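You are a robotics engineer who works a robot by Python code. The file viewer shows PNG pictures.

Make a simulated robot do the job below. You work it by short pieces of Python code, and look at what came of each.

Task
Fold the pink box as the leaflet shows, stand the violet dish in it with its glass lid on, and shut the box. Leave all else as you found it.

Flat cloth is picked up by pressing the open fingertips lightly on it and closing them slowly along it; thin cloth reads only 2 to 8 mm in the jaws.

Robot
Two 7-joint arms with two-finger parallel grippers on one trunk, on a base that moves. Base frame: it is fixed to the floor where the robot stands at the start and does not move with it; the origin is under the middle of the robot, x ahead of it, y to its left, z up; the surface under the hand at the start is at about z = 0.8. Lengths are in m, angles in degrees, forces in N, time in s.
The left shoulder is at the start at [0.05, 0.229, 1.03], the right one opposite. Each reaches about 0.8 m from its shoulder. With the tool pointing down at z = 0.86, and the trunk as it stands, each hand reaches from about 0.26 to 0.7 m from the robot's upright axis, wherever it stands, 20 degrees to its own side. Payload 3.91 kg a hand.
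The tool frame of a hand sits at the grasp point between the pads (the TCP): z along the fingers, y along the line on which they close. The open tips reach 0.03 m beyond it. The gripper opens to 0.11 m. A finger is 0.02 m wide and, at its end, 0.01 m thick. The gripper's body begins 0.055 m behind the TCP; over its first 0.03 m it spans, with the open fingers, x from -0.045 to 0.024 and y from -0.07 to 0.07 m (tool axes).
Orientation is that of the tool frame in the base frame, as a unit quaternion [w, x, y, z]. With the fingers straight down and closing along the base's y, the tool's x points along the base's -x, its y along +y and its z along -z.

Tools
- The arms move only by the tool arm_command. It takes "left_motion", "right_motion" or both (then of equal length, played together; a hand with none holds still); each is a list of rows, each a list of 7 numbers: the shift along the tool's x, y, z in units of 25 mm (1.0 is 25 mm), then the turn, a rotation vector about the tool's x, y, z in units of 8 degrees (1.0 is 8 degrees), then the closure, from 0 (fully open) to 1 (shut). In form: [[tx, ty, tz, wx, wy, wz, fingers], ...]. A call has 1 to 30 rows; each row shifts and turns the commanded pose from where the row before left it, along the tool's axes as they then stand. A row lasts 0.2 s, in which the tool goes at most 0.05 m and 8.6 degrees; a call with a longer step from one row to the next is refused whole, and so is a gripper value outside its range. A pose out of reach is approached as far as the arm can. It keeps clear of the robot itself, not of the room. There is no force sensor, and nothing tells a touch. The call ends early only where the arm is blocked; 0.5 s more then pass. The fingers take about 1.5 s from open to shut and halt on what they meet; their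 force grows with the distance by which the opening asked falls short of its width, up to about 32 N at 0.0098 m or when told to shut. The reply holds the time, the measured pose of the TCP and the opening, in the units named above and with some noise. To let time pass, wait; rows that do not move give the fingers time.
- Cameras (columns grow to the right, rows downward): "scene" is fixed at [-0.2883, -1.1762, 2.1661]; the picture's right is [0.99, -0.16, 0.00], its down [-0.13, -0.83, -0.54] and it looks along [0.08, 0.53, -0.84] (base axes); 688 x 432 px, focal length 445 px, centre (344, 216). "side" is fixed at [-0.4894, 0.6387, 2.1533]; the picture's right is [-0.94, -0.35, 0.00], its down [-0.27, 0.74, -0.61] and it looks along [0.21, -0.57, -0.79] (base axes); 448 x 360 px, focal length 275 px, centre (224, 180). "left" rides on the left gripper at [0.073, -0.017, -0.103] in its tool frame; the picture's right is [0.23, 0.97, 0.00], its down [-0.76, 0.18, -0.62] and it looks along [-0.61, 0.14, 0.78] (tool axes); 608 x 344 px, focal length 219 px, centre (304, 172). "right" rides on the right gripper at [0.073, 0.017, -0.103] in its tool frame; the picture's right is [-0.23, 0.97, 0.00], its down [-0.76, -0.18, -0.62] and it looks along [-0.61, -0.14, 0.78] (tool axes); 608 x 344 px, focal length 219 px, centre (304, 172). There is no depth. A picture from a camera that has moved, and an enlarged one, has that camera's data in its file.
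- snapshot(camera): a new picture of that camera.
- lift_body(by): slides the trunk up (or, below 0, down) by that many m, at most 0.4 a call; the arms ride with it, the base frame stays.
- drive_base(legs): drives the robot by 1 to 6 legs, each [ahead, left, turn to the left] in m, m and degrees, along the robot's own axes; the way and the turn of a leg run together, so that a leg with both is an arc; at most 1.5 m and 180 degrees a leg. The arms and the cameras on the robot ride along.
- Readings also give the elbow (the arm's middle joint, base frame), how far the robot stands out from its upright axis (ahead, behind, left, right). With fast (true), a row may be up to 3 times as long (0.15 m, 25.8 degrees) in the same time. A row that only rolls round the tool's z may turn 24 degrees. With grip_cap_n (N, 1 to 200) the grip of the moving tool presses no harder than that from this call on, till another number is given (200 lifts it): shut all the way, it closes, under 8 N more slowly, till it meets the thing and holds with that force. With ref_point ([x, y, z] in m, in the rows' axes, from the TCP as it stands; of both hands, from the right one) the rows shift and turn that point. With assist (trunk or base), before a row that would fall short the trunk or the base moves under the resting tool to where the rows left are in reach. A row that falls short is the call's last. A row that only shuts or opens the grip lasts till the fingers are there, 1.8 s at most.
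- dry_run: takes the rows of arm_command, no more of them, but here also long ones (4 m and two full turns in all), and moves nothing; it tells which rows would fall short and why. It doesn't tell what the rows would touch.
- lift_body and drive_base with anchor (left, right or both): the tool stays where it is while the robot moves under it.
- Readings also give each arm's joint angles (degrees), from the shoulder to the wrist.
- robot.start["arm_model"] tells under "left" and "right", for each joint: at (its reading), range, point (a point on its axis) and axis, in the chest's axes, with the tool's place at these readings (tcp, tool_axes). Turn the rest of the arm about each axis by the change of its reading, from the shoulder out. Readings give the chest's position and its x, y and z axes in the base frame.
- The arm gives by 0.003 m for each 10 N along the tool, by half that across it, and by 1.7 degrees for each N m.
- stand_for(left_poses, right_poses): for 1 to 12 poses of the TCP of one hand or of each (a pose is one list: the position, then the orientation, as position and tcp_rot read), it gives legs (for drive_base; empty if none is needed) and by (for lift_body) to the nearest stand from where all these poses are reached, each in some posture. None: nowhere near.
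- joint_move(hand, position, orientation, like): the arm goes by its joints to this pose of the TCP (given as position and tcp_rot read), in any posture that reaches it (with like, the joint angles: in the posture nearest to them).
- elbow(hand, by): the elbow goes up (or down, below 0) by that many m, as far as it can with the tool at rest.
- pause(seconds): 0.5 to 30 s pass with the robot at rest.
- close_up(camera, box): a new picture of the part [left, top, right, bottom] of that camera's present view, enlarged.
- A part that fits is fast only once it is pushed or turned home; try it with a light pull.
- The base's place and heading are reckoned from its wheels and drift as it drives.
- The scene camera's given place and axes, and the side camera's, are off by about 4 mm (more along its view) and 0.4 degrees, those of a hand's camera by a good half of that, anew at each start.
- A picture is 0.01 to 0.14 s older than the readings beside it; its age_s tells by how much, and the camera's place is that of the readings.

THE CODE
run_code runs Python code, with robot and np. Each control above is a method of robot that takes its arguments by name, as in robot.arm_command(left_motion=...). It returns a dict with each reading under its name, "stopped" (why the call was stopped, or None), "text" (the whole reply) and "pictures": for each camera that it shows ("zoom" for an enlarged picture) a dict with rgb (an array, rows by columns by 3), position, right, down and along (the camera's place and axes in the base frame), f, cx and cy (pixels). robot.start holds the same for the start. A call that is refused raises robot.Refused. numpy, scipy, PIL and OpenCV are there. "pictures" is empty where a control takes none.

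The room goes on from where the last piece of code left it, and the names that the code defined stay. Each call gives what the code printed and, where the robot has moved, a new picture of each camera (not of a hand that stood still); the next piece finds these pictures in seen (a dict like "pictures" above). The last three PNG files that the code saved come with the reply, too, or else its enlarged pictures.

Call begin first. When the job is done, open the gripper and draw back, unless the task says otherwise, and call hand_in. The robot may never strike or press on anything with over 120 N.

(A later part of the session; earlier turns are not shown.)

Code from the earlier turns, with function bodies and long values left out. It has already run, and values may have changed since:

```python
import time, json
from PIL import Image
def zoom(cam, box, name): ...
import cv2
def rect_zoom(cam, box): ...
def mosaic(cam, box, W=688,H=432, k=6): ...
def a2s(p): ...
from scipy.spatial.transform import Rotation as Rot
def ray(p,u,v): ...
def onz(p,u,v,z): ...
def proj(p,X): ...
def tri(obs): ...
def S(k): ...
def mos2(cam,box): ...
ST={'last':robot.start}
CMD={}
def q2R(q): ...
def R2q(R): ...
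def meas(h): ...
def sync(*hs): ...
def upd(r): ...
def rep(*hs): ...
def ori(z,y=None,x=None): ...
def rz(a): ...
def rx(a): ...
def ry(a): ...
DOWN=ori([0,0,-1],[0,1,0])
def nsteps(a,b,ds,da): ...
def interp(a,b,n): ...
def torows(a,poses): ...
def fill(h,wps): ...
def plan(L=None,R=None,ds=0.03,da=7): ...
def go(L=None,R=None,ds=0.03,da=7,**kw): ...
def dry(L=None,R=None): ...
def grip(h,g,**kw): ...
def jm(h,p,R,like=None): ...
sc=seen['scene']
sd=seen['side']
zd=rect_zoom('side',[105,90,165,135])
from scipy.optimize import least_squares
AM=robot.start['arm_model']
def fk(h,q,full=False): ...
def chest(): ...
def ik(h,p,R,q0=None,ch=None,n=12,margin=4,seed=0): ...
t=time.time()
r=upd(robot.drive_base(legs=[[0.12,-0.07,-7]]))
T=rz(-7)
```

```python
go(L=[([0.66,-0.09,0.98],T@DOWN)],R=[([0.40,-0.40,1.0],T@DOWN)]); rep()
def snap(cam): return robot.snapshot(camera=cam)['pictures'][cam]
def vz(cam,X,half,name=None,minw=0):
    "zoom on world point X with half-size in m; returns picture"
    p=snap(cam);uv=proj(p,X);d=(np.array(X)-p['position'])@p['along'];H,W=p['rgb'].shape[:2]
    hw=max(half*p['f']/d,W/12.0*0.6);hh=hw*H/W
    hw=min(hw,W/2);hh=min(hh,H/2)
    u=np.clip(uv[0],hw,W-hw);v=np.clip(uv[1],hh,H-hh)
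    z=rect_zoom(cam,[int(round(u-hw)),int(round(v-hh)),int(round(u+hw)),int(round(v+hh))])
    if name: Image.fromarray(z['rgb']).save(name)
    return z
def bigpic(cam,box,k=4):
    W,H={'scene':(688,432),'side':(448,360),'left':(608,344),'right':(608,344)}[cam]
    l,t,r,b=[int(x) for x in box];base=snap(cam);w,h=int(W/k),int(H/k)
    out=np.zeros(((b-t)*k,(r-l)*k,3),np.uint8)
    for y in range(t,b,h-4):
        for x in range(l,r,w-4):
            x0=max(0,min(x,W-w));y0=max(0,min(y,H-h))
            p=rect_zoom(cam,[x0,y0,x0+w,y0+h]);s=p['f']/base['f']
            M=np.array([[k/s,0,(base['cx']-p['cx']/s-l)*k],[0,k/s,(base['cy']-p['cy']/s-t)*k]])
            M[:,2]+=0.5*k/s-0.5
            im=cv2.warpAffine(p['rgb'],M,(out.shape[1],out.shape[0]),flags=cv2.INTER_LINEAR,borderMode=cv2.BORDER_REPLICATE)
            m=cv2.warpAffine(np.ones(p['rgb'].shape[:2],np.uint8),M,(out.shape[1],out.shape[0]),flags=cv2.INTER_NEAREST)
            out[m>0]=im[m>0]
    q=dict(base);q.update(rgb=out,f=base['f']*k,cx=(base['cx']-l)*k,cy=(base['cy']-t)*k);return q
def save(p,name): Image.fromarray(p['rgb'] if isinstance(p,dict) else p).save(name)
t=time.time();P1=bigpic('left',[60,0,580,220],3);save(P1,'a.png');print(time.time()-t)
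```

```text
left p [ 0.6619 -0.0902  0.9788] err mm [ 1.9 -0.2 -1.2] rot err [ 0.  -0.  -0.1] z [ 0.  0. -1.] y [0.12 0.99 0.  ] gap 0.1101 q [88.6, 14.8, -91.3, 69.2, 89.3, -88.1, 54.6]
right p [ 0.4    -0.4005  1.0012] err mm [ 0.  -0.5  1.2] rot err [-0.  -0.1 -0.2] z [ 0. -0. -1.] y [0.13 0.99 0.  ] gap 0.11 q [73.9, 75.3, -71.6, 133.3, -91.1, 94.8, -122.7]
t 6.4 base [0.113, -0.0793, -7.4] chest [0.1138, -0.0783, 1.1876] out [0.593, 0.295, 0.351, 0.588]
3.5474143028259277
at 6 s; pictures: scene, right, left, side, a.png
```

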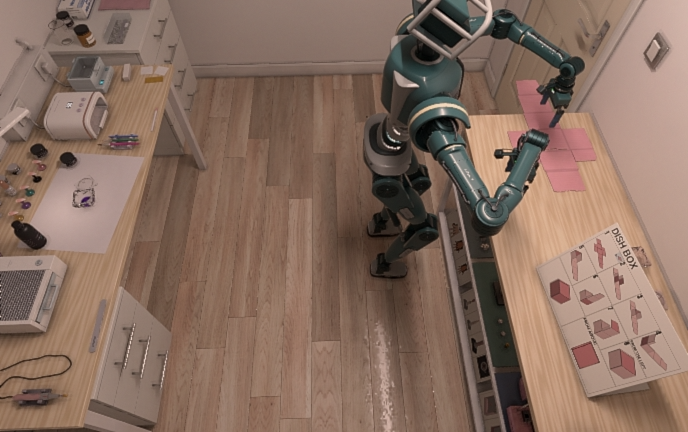

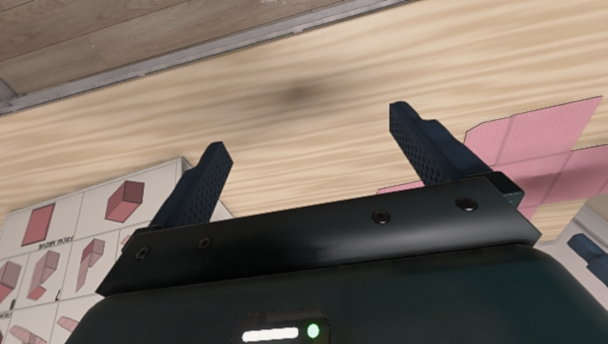

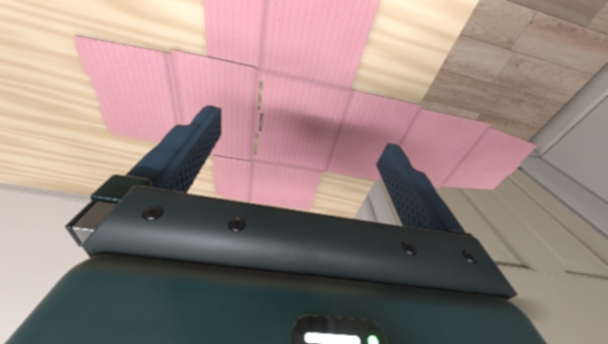

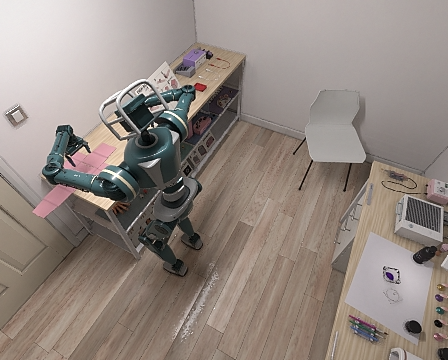

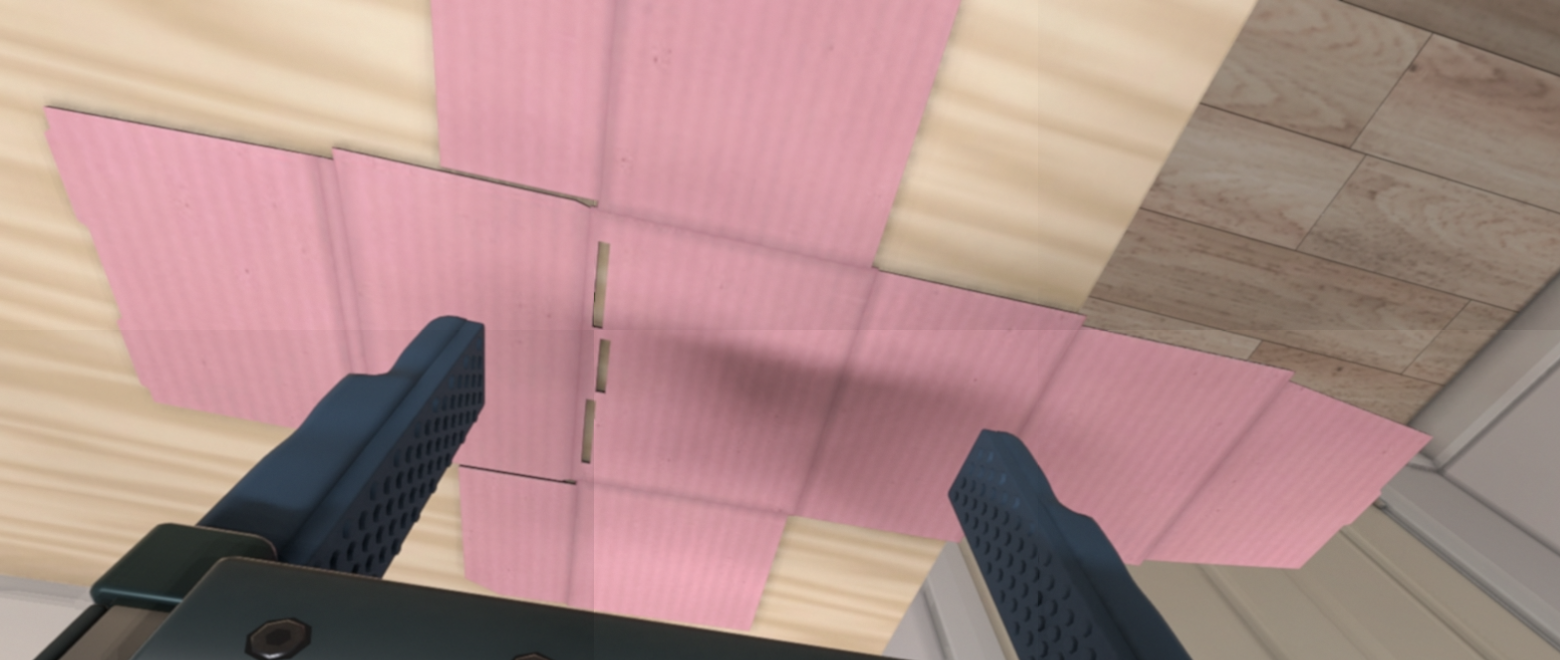

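```python
p,R=meas('left')
for s in (-1,1):
    for x in (0.01,-0.01): print(proj(P1,p+R@[x,s*0.055,0.03]))
def ortho(p,c,yaw,xr,yr,z,res=0.0005,grid=0.02,off=(0,0,0)):
    # picture up = +X(local), left = +Y(local)
    xs=np.arange(xr[1],xr[0],-res);ys=np.arange(yr[1],yr[0],-res)
    X,Y=np.meshgrid(xs,ys,indexing='ij');Wp=np.stack([X,Y,0*X],-1)@rz(yaw).T+[c[0],c[1],z]+np.array(off)
    uv=proj(p,Wp).astype(np.float32)-0.5
    im=cv2.remap(p['rgb'],uv[...,0],uv[...,1],cv2.INTER_CUBIC)
    if grid:
        ov=im.copy()
        for x in np.arange(np.ceil(xr[0]/grid),xr[1]/grid)*grid:
            i=int(round((xr[1]-x)/res));cv2.line(ov,(0,i),(im.shape[1],i),(0,0,255),1);cv2.putText(im,'%d'%round(x*1000),(2,i-2),0,0.35,(0,0,0),1)
        for y in np.arange(np.ceil(yr[0]/grid),yr[1]/grid)*grid:
            j=int(round((yr[1]-y)/res));cv2.line(ov,(j,0),(j,im.shape[0]),(0,0,255),1);cv2.putText(im,'%d'%round(y*1000),(j+2,10),0,0.35,(0,0,0),1)
        im=cv2.addWeighted(im,0.8,ov,0.2,0)
    return im
Q={'baseBL':(877,268),'baseBR':(790,516),'baseFL':(600,207),'baseFR':(577,482),'frontL':(334,148),'innerL':(46,105),'backL':(1085,316),'lidL':(1293,373),'lidR':(1140,564),'tuckL':(1433,437),'tuckR':(1300,569)}
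for k,uv in Q.items(): print(k,onz(P1,*uv,0.802))
c=np.mean([onz(P1,*Q[k],0.802) for k in ('baseBL','baseBR','baseFL','baseFR')],0);print(c)
save(ortho(P1,c,-6,(-0.17,0.17),(-0.28,0.38),0.802,res=0.0004),'a.png')
P0=robot.start['pictures']['scene']
save(ortho(P0,c,-6,(-0.17,0.17),(-0.28,0.38),0.802,res=0.0004),'b.png')
```

```text
[478.1795 315.4216]
[478.7472 399.6127]
[968.9975 420.7506]
[933.2241 489.1242]
baseBL [ 0.6704 -0.0271  0.802 ]
baseBR [ 0.8047 -0.0422  0.802 ]
baseFL [ 0.6586 -0.1416  0.802 ]
baseFR [ 0.7939 -0.156   0.802 ]
frontL [ 0.6484 -0.2404  0.802 ]
innerL [ 0.6451 -0.3404  0.802 ]
backL [0.6811 0.0683 0.802 ]
lidL [0.697  0.1759 0.802 ]
lidR [0.8186 0.1639 0.802 ]
tuckL [0.7221 0.2667 0.802 ]
tuckR [0.8127 0.2581 0.802 ]
[ 0.7319 -0.0917  0.802 ]
at 6 s; pictures: a.png, b.png
```

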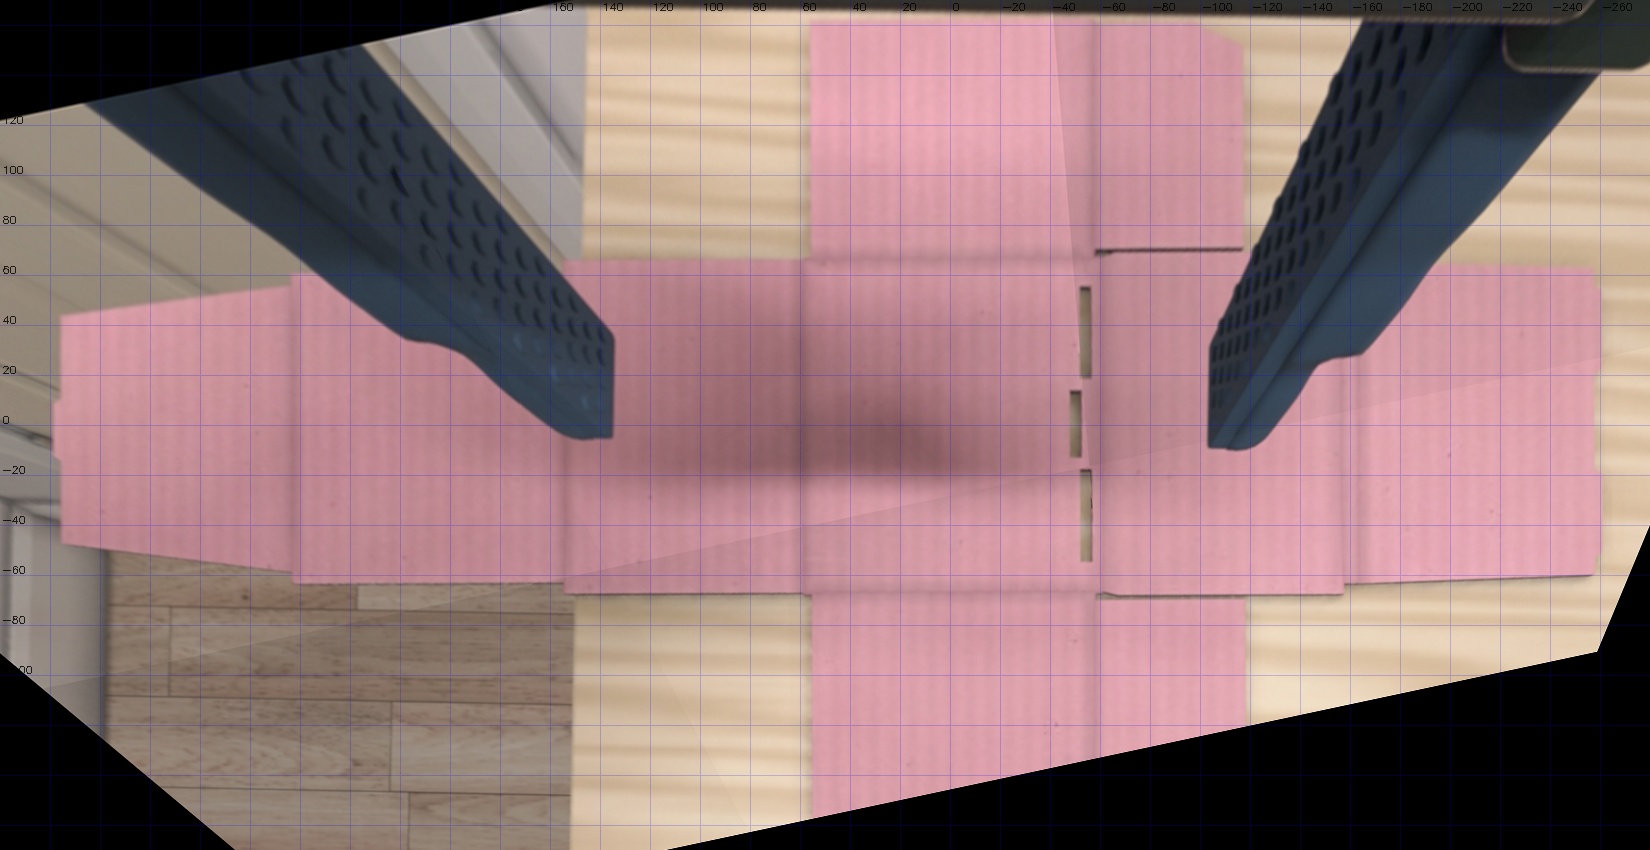

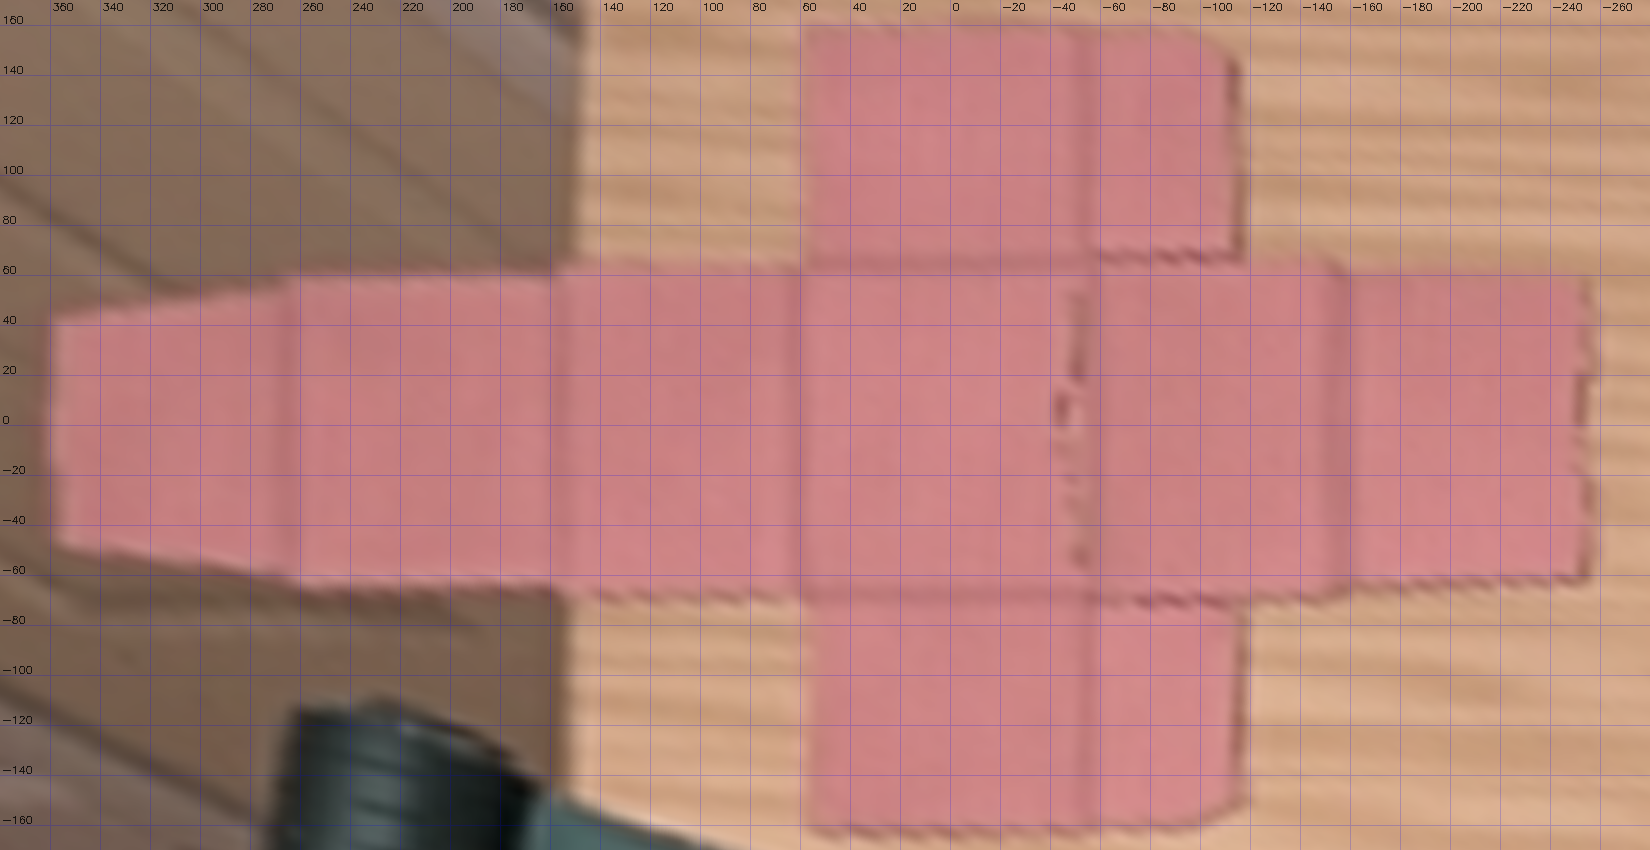

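```python
BOX={'c':np.array([0.7319,-0.0917,0.8015]),'yaw':-6.1}
def B(x,y,z=0): return BOX['c']+rz(BOX['yaw'])@np.array([x,y,z])/1000
def BR(R): return rz(BOX['yaw'])@R
def toB(p): return (rz(BOX['yaw']).T@(np.array(p)-BOX['c'])*1000).round(1)
def panels(a):
    g=lambda k:a.get(k,0)
    out={}
    out['base']=np.array([[67,58.5,0],[67,-60,0],[-67,-60,0],[-67,58.5,0]],float)
    for s,n in ((1,'far'),(-1,'near')):
        Rw=ry(-s*g(n));o=np.array([s*67,0,0.])
        out[n]=o+np.array([[0,56,0],[s*95,56,0],[s*95,-58,0],[0,-58,0]])@Rw.T
        Re=Rw@rx(-g(n+'ear'));oe=o+[0,-58,0]
        out[n+'ear']=oe+np.array([[s*3,0,0],[s*94,0,0],[s*94,-40,0],[s*85,-60,0],[s*3,-60,0]])@Re.T
    o=np.array([0,-60,0.]);an=0
    for n,L,w0,w1 in (('front',97,67,67),('strip',6,63,63),('inner',95,63,61)):
        an+=g(n);d=rx(-an)@[0,-L,0];out[n]=np.array([o+[w0,0,0],o+d+[w1,0,0],o+d-[w1,0,0],o-[w0,0,0]]);o=o+d
    o=np.array([0,58.5,0.]);an=0
    for n,L,w0,w1 in (('back',96,67,67),('lid',108.5,62,62),('tuck',93,57,45)):
        an+=g(n);d=rx(an)@[0,L,0];out[n]=np.array([o+[w0,0,0],o+d+[w1,0,0],o+d-[w1,0,0],o-[w0,0,0]]);o=o+d
    return out
ANG={}
def overlay(p,a=None,col=(0,255,0)):
    im=np.ascontiguousarray(p['rgb'].copy())
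    for n,P in panels(ANG if a is None else a).items():
        Wp=np.array([B(*x) for x in P])
        if ((Wp-p['position'])@p['along']).min()<0.02: continue
        uv=proj(p,Wp)-0.5;cv2.polylines(im,[np.int32(uv*16)],True,col,1,cv2.LINE_AA,4)
    return im
def tcp(tip,R,off=(0,0,0.03)): return np.array(tip)-R@np.array(off)
def holdR(lean): return BR(rx(-lean)@rz(90)@DOWN)
RH=holdR(45);print(RH)
for dx in (0,-150):
    print(dx,*ik('left',tcp(B(dx,30,0),RH),RH,ST['last']['left_joint angles'],n=6),sep='\n')
RR=BR(rz(90)@DOWN)
for dx in (-150+140,-150-140):
    print(dx,*ik('right',tcp(B(dx,-10,0),RR),RR,ST['last']['right_joint angles'],n=6),sep='\n')
save(overlay(P1),'a.png')
```

```text
[[-0.0751 -0.9943 -0.0751]
 [-0.7031  0.1063 -0.7031]
 [ 0.7071 -0.     -0.7071]]
0
(array([ 64.,  11., -70.,  21., 115., -70.,  83.]), array([0.475, 0.151, 1.06 ]))
(array([  75.,    9., -139.,   20.,    6.,   65., -108.]), array([0.488, 0.139, 1.094]))
(array([ 73.,  -7., 124.,  21., -73., -78.,  63.]), array([0.481, 0.087, 1.088]))
(array([  59.,    7.,  -28.,   20., -106.,   78.,  -96.]), array([0.467, 0.135, 1.043]))
(array([  59.,    6.,  -26.,   20., -108.,   78.,  -97.]), array([0.466, 0.134, 1.042]))
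-150
(array([ 59.,  45., -88.,  86., 114., -43., 110.]), array([0.419, 0.319, 1.069]))
(array([  90.,   35., -136.,   86.,   -9.,   27., -106.]), array([0.473, 0.274, 1.172]))
(array([  21.,   19.,  -19.,   86., -113.,   85.,  -70.]), array([0.327, 0.222, 0.919]))
-10
-290
(array([  96.,   -5., -128.,  100.,  -90.,   51., -168.]), array([ 0.445, -0.306,  1.209]))
(array([  38.,    4.,  -69.,  100., -142.,  107.,  166.]), array([ 0.329, -0.339,  0.947]))
at 6 s; pictures: a.png
```

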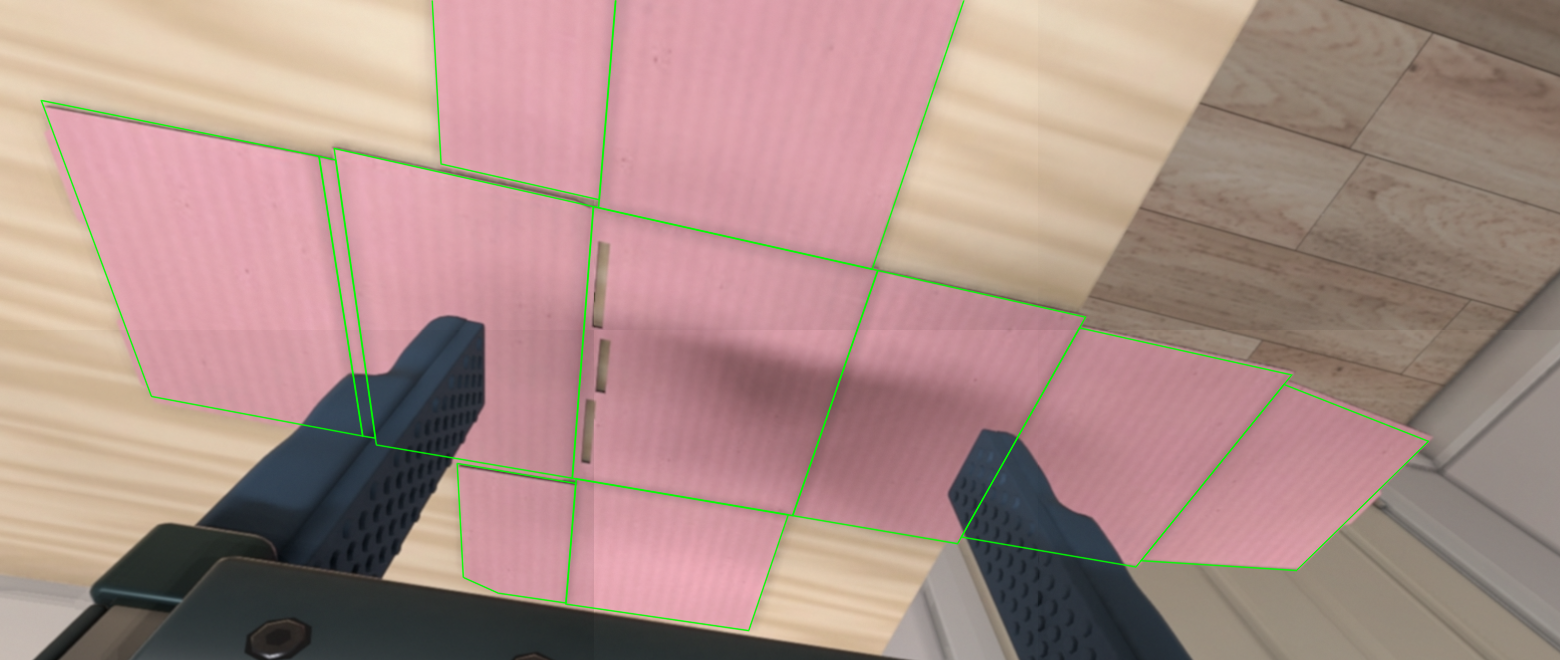

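```python
def gp(gap_mm): return float(np.clip(1-gap_mm/110,0,1))
EDGE=(-0.009,0,0.03)
go(L=[(tcp(B(0,20,60),RH,EDGE),RH,gp(45))]); rep('left')
go(L=[(tcp(B(0,20,8),RH,EDGE),)],ds=0.015)
def tipB(h,off): p,R=meas(h); return toB(p+R@np.array(off))
for z in (5,3,1,-1,-3):
    go(L=[(tcp(B(0,20,z),RH,EDGE),)]); print(z,tipB('left',EDGE))
rep()
```

```text
left p [ 0.7358 -0.057   0.8888] err mm [ 0.2  0.  -0.3] rot err [ 0.   0.  -0.1] z [-0.08 -0.7  -0.71] y [-0.99  0.11  0.  ] gap 0.0443 q [68.9, 20.4, -73.4, 42.4, 115.1, -68.8, 99.3]
t 10.0 base [0.113, -0.0793, -7.4] chest [0.1142, -0.0783, 1.1784] out [0.67, 0.295, 0.385, 0.588]
5 [ 1.  20.   5.2]
3 [ 0.5 19.9  1.7]
1 [ 1.1 19.3  3.1]
-1 [ 1.2 19.2  3. ]
-3 [ 1.3 19.2  2.9]
left p [ 0.7368 -0.0579  0.8319] err mm [ 1.2 -0.9  5.8] rot err [-0.1 -0.1 -0.2] z [-0.08 -0.7  -0.71] y [-0.99  0.11 -0.  ] gap 0.0443 q [65.1, 12.8, -71.1, 26.5, 115.0, -69.2, 87.8]
right p [ 0.3998 -0.4006  1.0014] err mm [-0.2 -0.6  1.4] rot err [-0.  -0.2 -0.2] z [ 0. -0. -1.] y [0.13 0.99 0.  ] gap 0.11 q [75.9, 75.1, -71.7, 133.1, -89.5, 95.8, -122.6]
t 13.4 base [0.1129, -0.0793, -7.4] chest [0.1138, -0.0783, 1.1782] out [0.671, 0.295, 0.342, 0.588]
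at 13 s; pictures: scene, left, side
```

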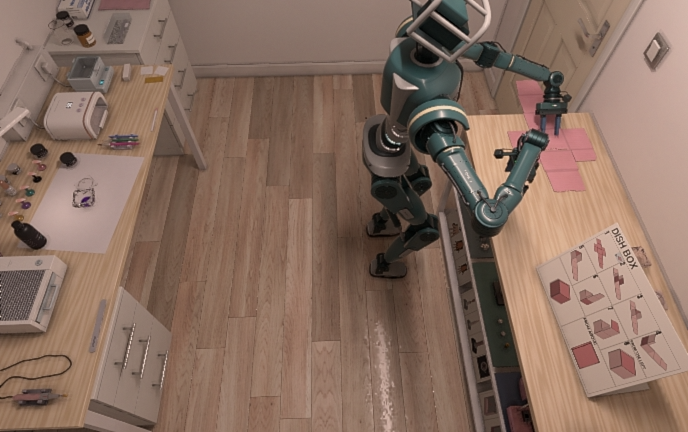

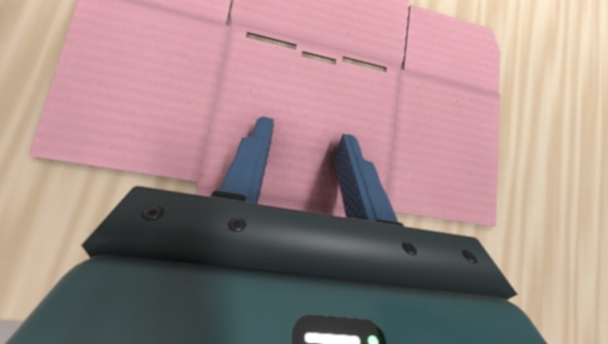

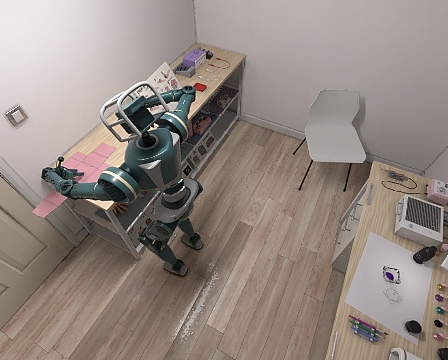

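```python
go(L=[(tcp(B(0,20,0.5),RH,EDGE),)])
go(L=[(tcp(B(-80,20,0.5),RH,EDGE),)],ds=0.01); rep('left')
```

```text
left p [ 0.6574 -0.0488  0.8318] err mm [ 1.3 -0.3  2.2] rot err [ 0.  -0.1 -0. ] z [-0.07 -0.7  -0.71] y [-0.99  0.11 -0.  ] gap 0.0443 q [58.4, 32.9, -75.8, 68.3, 110.6, -55.7, 107.1]
t 15.8 base [0.113, -0.0793, -7.4] chest [0.1136, -0.0795, 1.1791] out [0.59, 0.295, 0.45, 0.588]
at 16 s; pictures: scene, left, side
```

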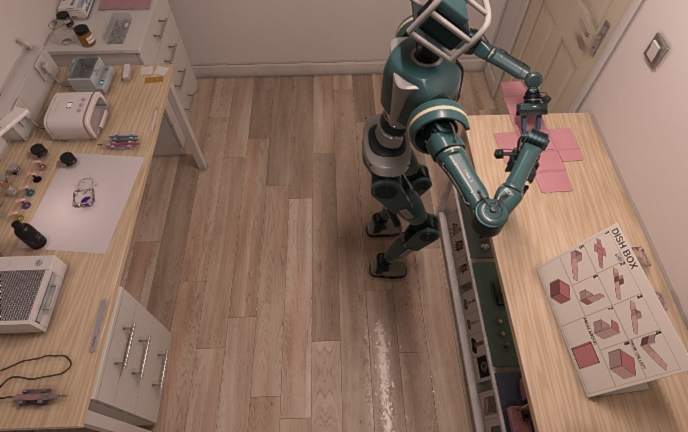

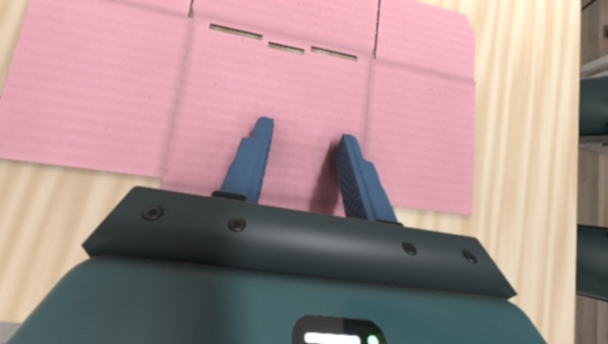

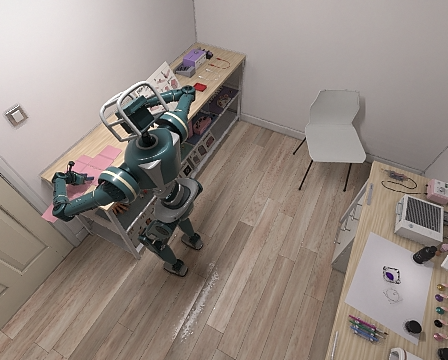

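```python
BOX['c'][2]=0.803
def locate(cam='left',guess=None,show=None,setit=True,rng=0.05):
    g=B(0,-54) if guess is None else guess
    z=vz(cam,g,0.09)
    res=0.0002;xr=(-0.06-rng,0.06+rng);yr=(-rng,rng)
    im=ortho(z,g,BOX['yaw'],xr,yr,BOX['c'][2]-0.0005,res=res,grid=0)
    f=cv2.GaussianBlur(im.astype(np.float32),(0,0),1.0)
    pink=(f[...,0]-f[...,1])/(f.sum(-1)+1)
    pm=np.median(pink[(pink>0.06)&(f.sum(-1)>150)])
    m=((pink<pm*0.72)|(f.sum(-1)<0.5*np.median(f.sum(-1)))).astype(np.uint8)
    n,lab,st,ce=cv2.connectedComponentsWithStats(m)
    c=[]
    for i in range(1,n):
        yy,xx=np.nonzero(lab==i)
        if len(xx)<800 or len(xx)>9000: continue
        (cx,cy),(w,h),a=cv2.minAreaRect(np.float32(np.c_[xx,yy]))
        L,Wd=max(w,h)*res,min(w,h)*res
        if 0.031<L<0.042 and 0.002<Wd<0.0075: c.append(g[:2]+(rz(BOX['yaw'])@[xr[1]-cy*res,yr[1]-cx*res,0])[:2])
    if show: save(im,show)
    if len(c)!=2: print('slots found',len(c)); return None
    d=c[0]-c[1]
    if d@rz(BOX['yaw'])[:2,0]<0: d=-d
    yaw=np.degrees(np.arctan2(d[1],d[0]));ctr=(c[0]+c[1])/2+(rz(yaw)@[0,0.0541,0])[:2]
    print('box',ctr,round(yaw,2),'slot dist',round(np.linalg.norm(d),4),'shift',toB([*ctr,BOX['c'][2]]))
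    if setit: BOX['c'][:2]=ctr;BOX['yaw']=float(yaw)
    return ctr,yaw
locate(guess=B(-60,-54),show='a.png')
print(tipB('left',EDGE))
save(overlay(snap('left')),'b.png')
```

```text
slots found 3
[-78.6  19.9   1.2]
at 16 s; pictures: a.png, b.png
```

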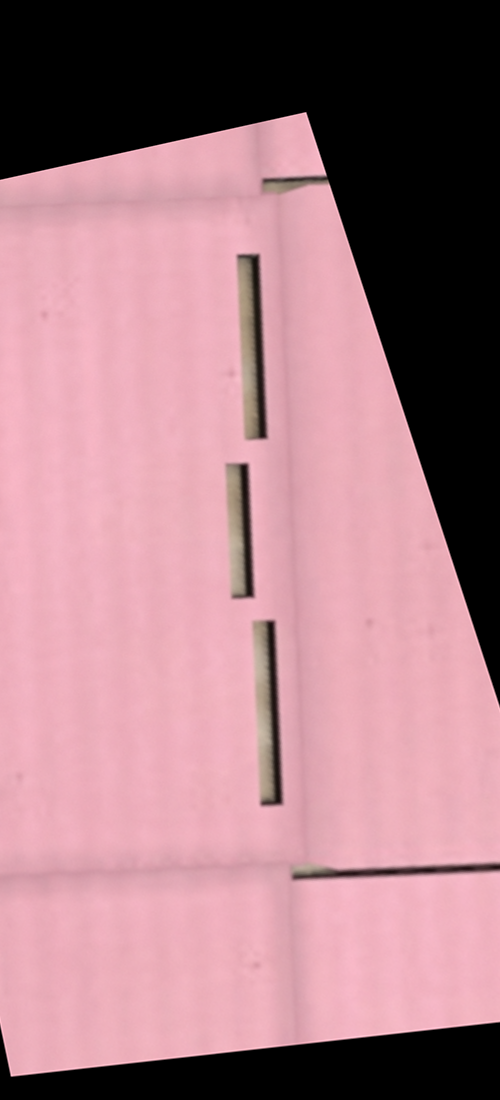

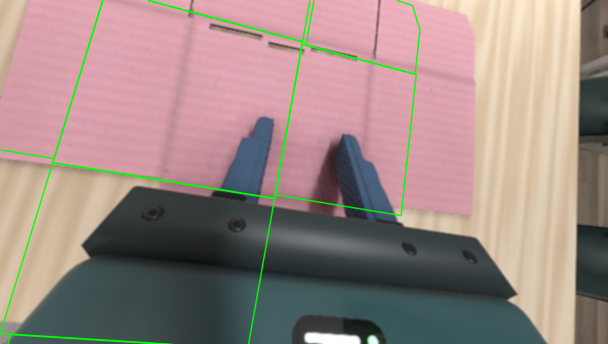

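```python
import inspect, itertools
def locate(cam='left',guess=None,show=None,setit=True,rng=0.05):
    g=B(0,-54) if guess is None else guess
    z=vz(cam,g,0.10)
    res=0.0002;xr=(-0.06-rng,0.06+rng);yr=(-rng,rng)
    im=ortho(z,g,BOX['yaw'],xr,yr,BOX['c'][2]-0.0005,res=res,grid=0)
    f=cv2.GaussianBlur(im.astype(np.float32),(0,0),1.0)
    pink=(f[...,0]-f[...,1])/(f.sum(-1)+1);ok=(pink>0.06)&(f.sum(-1)>150)
    pm=np.median(pink[ok])
    m=((pink<pm*0.72)|(f.sum(-1)<0.5*np.median(f.sum(-1)[ok]))).astype(np.uint8)
    n,lab,st,ce=cv2.connectedComponentsWithStats(m)
    c=[]
    for i in range(1,n):
        yy,xx=np.nonzero(lab==i)
        if len(xx)<800 or len(xx)>9000: continue
        (cx,cy),(w,h),a=cv2.minAreaRect(np.float32(np.c_[xx,yy]))
        L,Wd=max(w,h)*res,min(w,h)*res
        if 0.031<L<0.042 and 0.002<Wd<0.0075: c.append(g[:2]+(rz(BOX['yaw'])@[xr[1]-cy*res,yr[1]-cx*res,0])[:2])
    if show: save(im,show)
    prs=[(a,b) for a,b in itertools.combinations(c,2) if abs(np.linalg.norm(a-b)-0.0734)<0.003]
    if len(prs)!=1: print('slot pairs found',len(prs),len(c)); return None
    c=prs[0];d=c[0]-c[1]
    if d@rz(BOX['yaw'])[:2,0]<0: d=-d
    yaw=np.degrees(np.arctan2(d[1],d[0]));ctr=(c[0]+c[1])/2+(rz(yaw)@[0,0.0541,0])[:2]
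    print('box',ctr,round(yaw,2),'slot dist',round(np.linalg.norm(d),4),'shift',toB([*ctr,BOX['c'][2]]))
    if setit: BOX['c'][:2]=ctr;BOX['yaw']=float(yaw)
    return ctr,yaw
locate(guess=B(-60,-54))
TC=np.array([0.4229,0.0969,0.8]);TY=-7.3
def TB(x,y,z=0): return TC+rz(TY)@np.array([x,y,z])/1000
def toT(p): return (rz(TY).T@(np.array(p)-TC)*1000).round(1)
print('box in table frame',toT(BOX['c']))
p=CMD['left'][0]
go(L=[(p+[0,0,0.012],)])
RH=holdR(45)
go(L=[(tcp(B(0,15,10),RH,EDGE),RH),(tcp(B(0,15,-2.5),RH,EDGE),RH)],ds=0.01);rep('left')
tip=B(0,15,-2.5)
RH2=rz(TY-BOX['yaw'])@RH
tgt=TB(125,-160+15);tgt[2]=tip[2]
go(L=[(tcp(tgt,RH2,EDGE),RH2)],ds=0.008);rep('left')
BOX['c'][:2]=TB(125,-160)[:2];BOX['yaw']=TY
locate();print(toT(BOX['c']),tipB('left',EDGE))
save(overlay(snap('left')),'b.png')
```

```text
box [ 0.6739 -0.0872] -3.67 slot dist 0.0733 shift [-58.2  -1.7   0. ]
box in table frame [ 272.3 -150.7    3. ]
left p [ 0.6761 -0.0587  0.8309] err mm [ 0.3 -1.3  2.8] rot err [ 0.1 -0.  -0.2] z [-0.05 -0.7  -0.71] y [-1.    0.07 -0.  ] gap 0.0444 q [59.1, 29.4, -74.8, 62.7, 110.2, -56.0, 107.3]
t 17.8 base [0.113, -0.0793, -7.4] chest [0.1136, -0.0794, 1.1792] out [0.61, 0.295, 0.433, 0.588]
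left p [ 0.5319 -0.0473  0.831 ] err mm [1.6 0.8 2.9] rot err [-0.2 -0.3  0.2] z [-0.08 -0.7  -0.71] y [-0.99  0.12 -0.01] gap 0.0443 q [53.3, 47.5, -82.4, 100.8, 98.3, -42.0, 125.0]
t 22.0 base [0.113, -0.0793, -7.4] chest [0.1138, -0.0788, 1.1817] out [0.467, 0.295, 0.509, 0.588]
box [ 0.5444 -0.0775] -0.36 slot dist 0.0734 shift [17.7  2.4  0. ]
[ 142.7 -157.6    3. ] [-14.3  15.3   0.5]
at 22 s; pictures: scene, left, side, b.png
```

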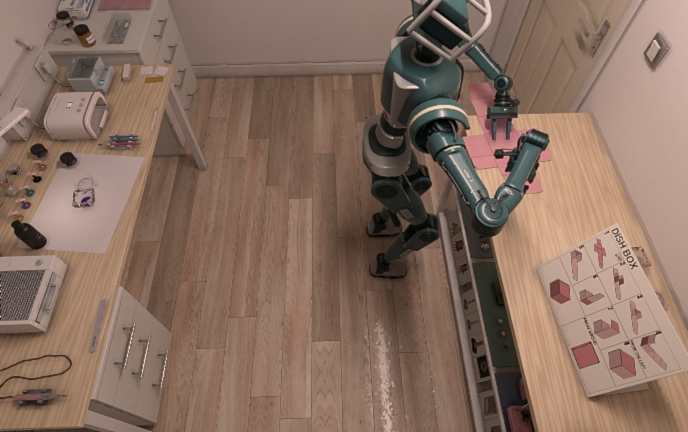

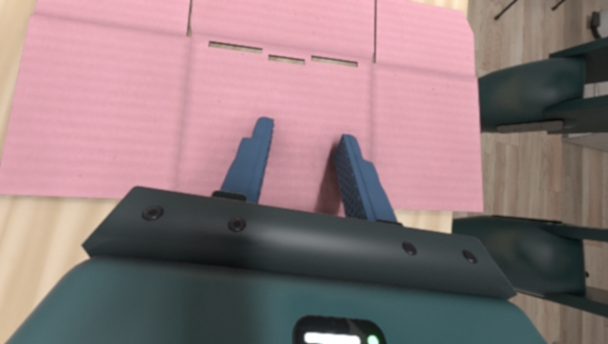

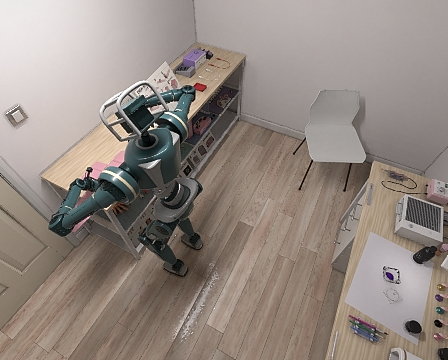

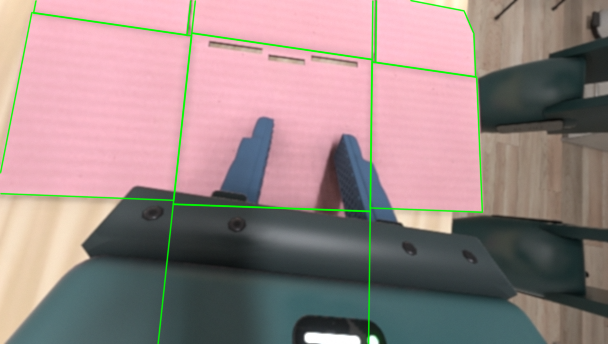

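```python
def flipq(q):
    q=np.array(q,float).copy();q[4]+=180;q[5]*=-1;q[6]+=180;q[[4,6]]=(q[[4,6]]+180)%360-180;return q
def iks(h,p,R,n=10):
    s=ik(h,p,R,ST['last'][h+'_joint angles'],n=n)
    for q,e in s: print('  ',q,e,'flip',flipq(q)[4:])
    if not s: print('   none')
    return s
def forkR(tilt): return BR(ry(tilt)@rz(90)@DOWN)   # tilt>0: wrist toward +X
print(forkR(3))
for X,Z,tl in ((137,0,3),(100,70,3),(40,70,0),(-137,0,-3)):
    print(X,Z);iks('right',tcp(B(X,-10,Z),forkR(tl)),forkR(tl))
```

```text
[[-0.0063 -0.9986 -0.0523]
 [-1.      0.0063  0.0003]
 [ 0.      0.0523 -0.9986]]
137 0
   none
100 70
   [  97.  -13. -131.   48.  -51.   68.  132.] [ 0.441 -0.265  1.206] flip [129. -68. -48.]
   [  73.   -8.  -74.   48. -113.   93.  136.] [ 0.432 -0.289  1.096] flip [ 67. -93. -44.]
   [  64.  -11.  -55.   48.   46. -101.  -49.] [ 0.418 -0.27   1.062] flip [-134.  101.  131.]
40 70
   [ 113.  -14. -143.   74.  -40.   48.  140.] [ 0.424 -0.259  1.281] flip [140. -48. -40.]
   [  55.   -4.  -57.   74. -136.  108.  143.] [ 0.396 -0.309  1.014] flip [  44. -108.  -37.]
   [  61.   -0.  -65.   74.   54. -103.  -33.] [ 0.41  -0.326  1.038] flip [-126.  103.  147.]
-137 0
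   [  79.    7. -111.  111. -112.   74. -168.] [ 0.433 -0.37   1.115] flip [ 68. -74.  12.]
   [  78.    8. -110.  111. -113.   75. -168.] [ 0.431 -0.372  1.111] flip [ 67. -75.  12.]
   [  89.    2. -121.  111. -106.   63. -163.] [ 0.443 -0.345  1.169] flip [ 74. -63.  17.]
   [  35.    8.  -72.  111.   36. -110.  -15.] [ 0.315 -0.362  0.933] flip [-144.  110.  165.]
at 22 s; pictures: none, as the robot has not moved
```

```python
def lift(h,dz,ds=0.02): return go(**{h[0].upper():[(CMD[h][0]+[0,0,dz],)]},ds=ds)
def dragL(cT,yaw,y0=0,gap=90,press=-2.5,lean=45):
    lift('left',0.012)
    R=holdR(lean)
    go(L=[(tcp(B(0,y0,10),R,EDGE),R,gp(gap))]);grip('left',gp(gap))
    go(L=[(tcp(B(0,y0,press),R,EDGE),R)],ds=0.01)
    BOX['c'][:2]=cT[:2];BOX['yaw']=yaw;R=holdR(lean)
    go(L=[(tcp(B(0,y0,press),R,EDGE),R)],ds=0.008,da=2)
    locate();print(toT(BOX['c']),tipB('left',EDGE))
dragL(TB(103,-190),-8,y0=-5)
lift('left',0.015)
r=upd(robot.lift_body(by=-0.03,anchor='both'));sync('right');rep()
for X,Z,tl in ((137,0,3),(100,70,3),(40,70,0)):
    print(X,Z);iks('right',tcp(B(X,-10,Z),forkR(tl)),forkR(tl))
```

```text
box [ 0.505  -0.0991] -4.25 slot dist 0.073 shift [3.2 6.  0. ]
[ 106.3 -184.     3. ] [-2.6 -9.2  0.8]
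left p [ 0.5021 -0.0938  0.8451] err mm [-0.2  1.1  2. ] rot err [ 0.2 -0.1 -0. ] z [-0.1  -0.7  -0.71] y [-0.99  0.14 -0.  ] gap 0.0898 q [59.1, 44.1, -85.3, 109.5, 88.8, -42.4, 142.9]
right p [ 0.4006 -0.399   1.0013] err mm [0. 0. 0.] rot err [0. 0. 0.] z [ 0. -0. -1.] y [0.13 0.99 0.  ] gap 0.11 q [77.6, 74.4, -67.8, 132.6, -85.4, 99.8, -122.0]
t 27.8 base [0.113, -0.0793, -7.4] chest [0.1142, -0.0778, 1.1529] out [0.447, 0.295, 0.491, 0.588]
137 0
   [  97.  -12. -141.   52.  -44.   59.  133.] [ 0.443 -0.274  1.174] flip [136. -59. -47.]
   [  52.  -14.  -34.   52. -160.  104.  123.] [ 0.388 -0.257  0.981] flip [  20. -104.  -57.]
   [ 63.  -4. -63.  52.  53. -95. -45.] [ 0.416 -0.306  1.02 ] flip [-127.   95.  135.]
100 70
   [ 114.  -10. -143.   70.  -35.   55.  136.] [ 0.425 -0.28   1.26 ] flip [145. -55. -44.]
   [  70.    3.  -70.   70. -113.  101.  149.] [ 0.426 -0.348  1.051] flip [  67. -101.  -31.]
   [  67.    2.  -66.   70.   62. -104.  -33.] [ 0.422 -0.342  1.039] flip [-118.  104.  147.]
40 70
   [ 123.  -10. -143.   90.  -39.   43.  148.] [ 0.405 -0.277  1.303] flip [141. -43. -32.]
   [  58.    6.  -62.   90. -124.  111.  157.] [ 0.399 -0.357  0.996] flip [  56. -111.  -23.]
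   [  67.    9.  -73.   90.   67. -102.  -18.] [ 0.415 -0.378  1.037] flip [-113.  102.  162.]
at 28 s; pictures: scene, left, side, 084_zoom.png
```

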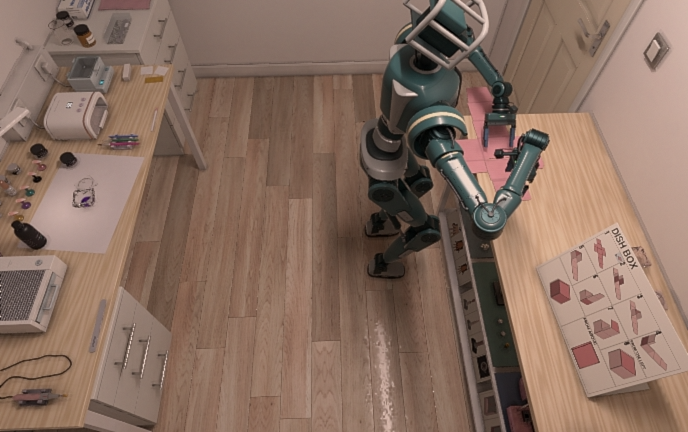

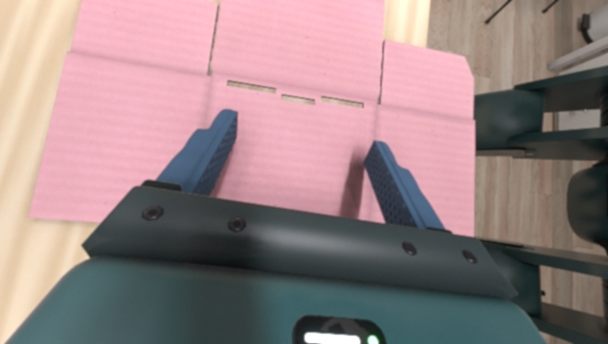

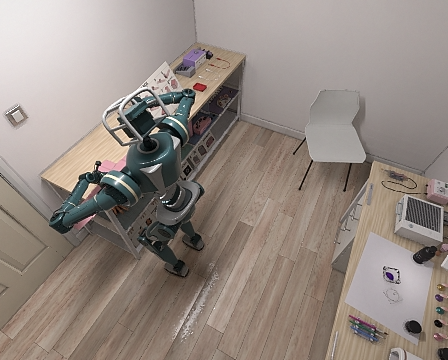

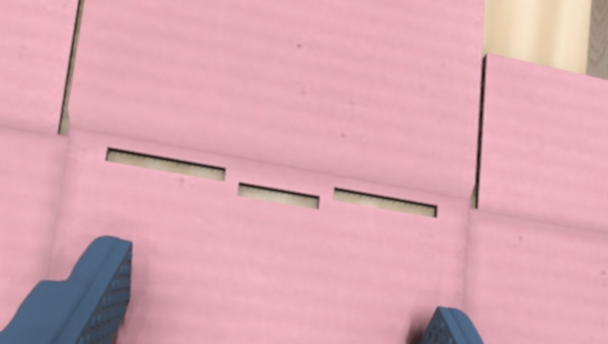

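```python
RH=holdR(50)
go(L=[(tcp(B(-10,25,12),RH,EDGE),RH,gp(40))]);grip('left',gp(40))
go(L=[(tcp(B(-10,25,-3),RH,EDGE),RH)],ds=0.01)
grip('right',gp(60))
RF=forkR(3)
jm('right',tcp(B(137,-15,90),RF),RF,like=[82,-3,-95,65,88,-80,-35]);rep()
PADF=lambda gap:(0,-gap/2000,0.03)   # far pad tip (tool -y is box +X)
go(R=[(tcp(B(170,-15,12),RF,PADF(60)),RF)],ds=0.02);rep()
locate()
a=vz('right',B(140,-10,0),0.09);save(overlay(a),'a.png')
```

```text
left p [ 0.4966 -0.0549  0.8295] err mm [-1.5  1.4  3.3] rot err [-0.1 -0.3  0.2] z [-0.05 -0.76 -0.64] y [-1.    0.07 -0.01] gap 0.0404 q [52.5, 52.1, -83.4, 111.2, 95.1, -35.1, 132.6]
right p [ 0.6421 -0.1249  0.9229] err mm [ 0.1 -0.5 -0.1] rot err [ 0.2  0.1 -0.1] z [-0.05  0.01 -1.  ] y [-1.    0.08  0.05] gap 0.0594 q [86.3, 1.9, -91.7, 58.4, 90.4, -88.2, -36.3]
t 35.7 base [0.113, -0.0793, -7.4] chest [0.114, -0.0779, 1.153] out [0.593, 0.295, 0.525, 0.295]
left p [ 0.4966 -0.0548  0.8295] err mm [-1.5  1.5  3.3] rot err [-0.1 -0.3  0.2] z [-0.05 -0.76 -0.64] y [-1.    0.07 -0.01] gap 0.0404 q [52.5, 52.1, -83.4, 111.2, 95.1, -35.1, 132.7]
right p [ 0.6461 -0.1272  0.8476] err mm [ 1.  -2.6  1.1] rot err [ 0.2  0.1 -0.1] z [-0.05  0.01 -1.  ] y [-1.    0.07  0.05] gap 0.0594 q [78.6, -0.1, -93.7, 52.7, 85.7, -82.0, -39.5]
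t 36.8 base [0.113, -0.0793, -7.4] chest [0.114, -0.0778, 1.153] out [0.596, 0.295, 0.525, 0.295]
box [ 0.5039 -0.099 ] -4.25 slot dist 0.0729 shift [-1.   0.1  0. ]
at 37 s; pictures: scene, right, left, side, a.png
```

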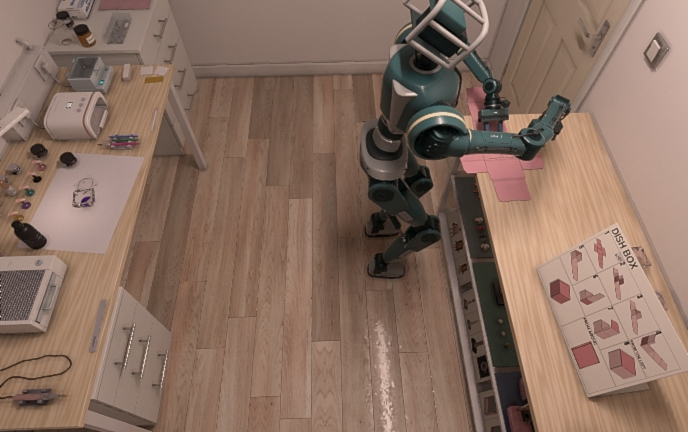

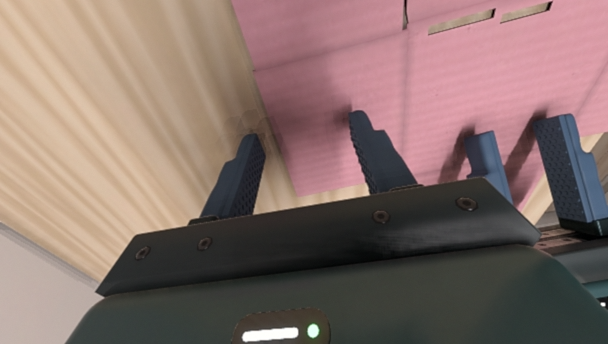

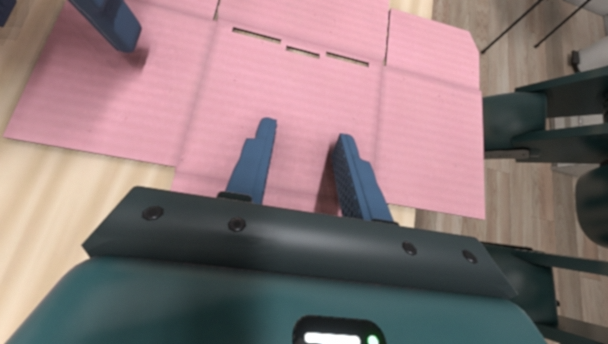

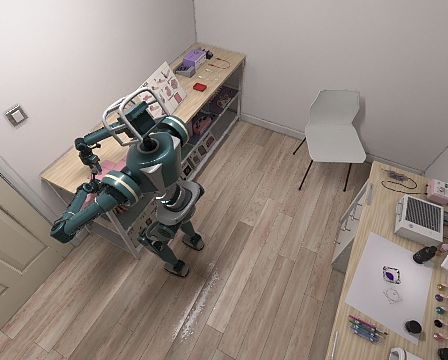

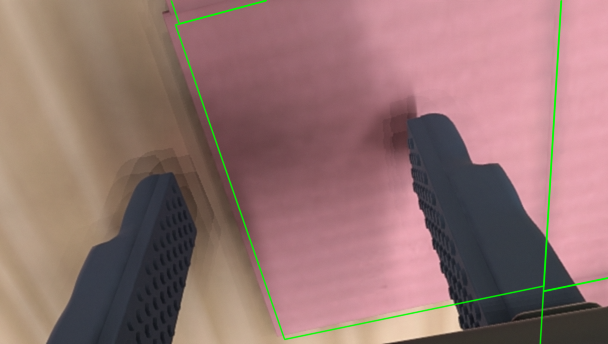

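```python
for z in (4,1,-1,-2.5):
    go(R=[(tcp(B(168,-15,z),RF,PADF(60)),RF)]); print(z,tipB('right',PADF(60)))
rep('right')
```

```text
4 [169.6 -17.    4. ]
1 [168.9 -14.7   0.3]
-1 [168.9 -14.4  -1.3]
-2.5 [169.8 -15.3  -0.7]
right p [ 0.6438 -0.1247  0.8338] err mm [ 1.8 -0.4  1.8] rot err [ 0.1 -0.  -0.1] z [-0.05  0.01 -1.  ] y [-1.    0.07  0.05] gap 0.0594 q [77.1, -0.7, -94.2, 51.9, 84.7, -80.8, -39.5]
t 39.4 base [0.113, -0.0793, -7.4] chest [0.114, -0.0778, 1.153] out [0.593, 0.295, 0.525, 0.295]
at 39 s; pictures: scene, right, side
```

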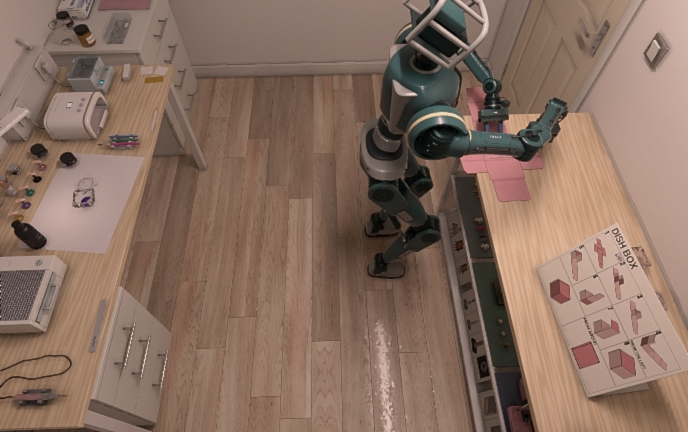

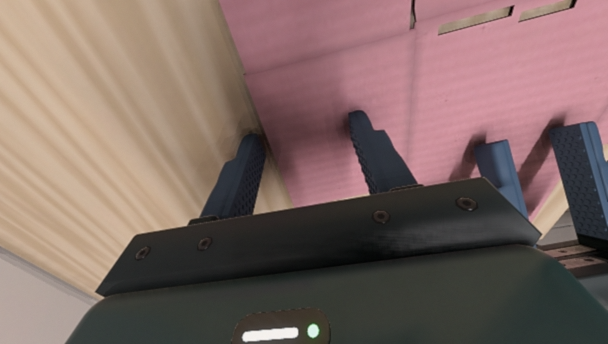

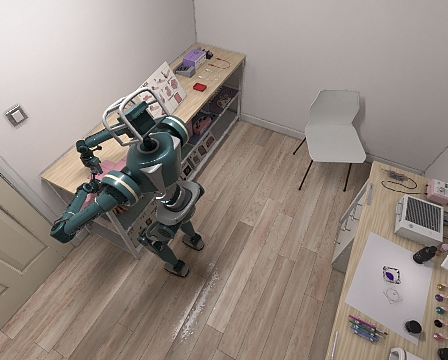

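```python
go(R=[(tcp(B(168,-15,-1.2),RF,PADF(60)),RF)])
grip('right',gp(25),grip_cap_n=3);rep()
a=vz('right',B(140,-10,0),0.09);save(overlay(a),'a.png')
```

```text
left p [ 0.4965 -0.0548  0.8295] err mm [-1.6  1.5  3.3] rot err [-0.1 -0.3  0.2] z [-0.05 -0.76 -0.64] y [-1.    0.07 -0.01] gap 0.0404 q [52.6, 52.2, -83.3, 111.4, 95.1, -35.2, 132.9]
right p [ 0.6428 -0.1234  0.8344] err mm [0.8 0.9 1.1] rot err [ 0.3 -0.  -0.1] z [-0.05  0.01 -1.  ] y [-1.    0.08  0.05] gap 0.0244 q [78.3, -0.6, -95.9, 52.6, 86.5, -80.1, -38.8]
t 43.5 base [0.113, -0.0793, -7.4] chest [0.1128, -0.0795, 1.1504] out [0.592, 0.295, 0.525, 0.295]
at 44 s; pictures: scene, right, side, a.png
```

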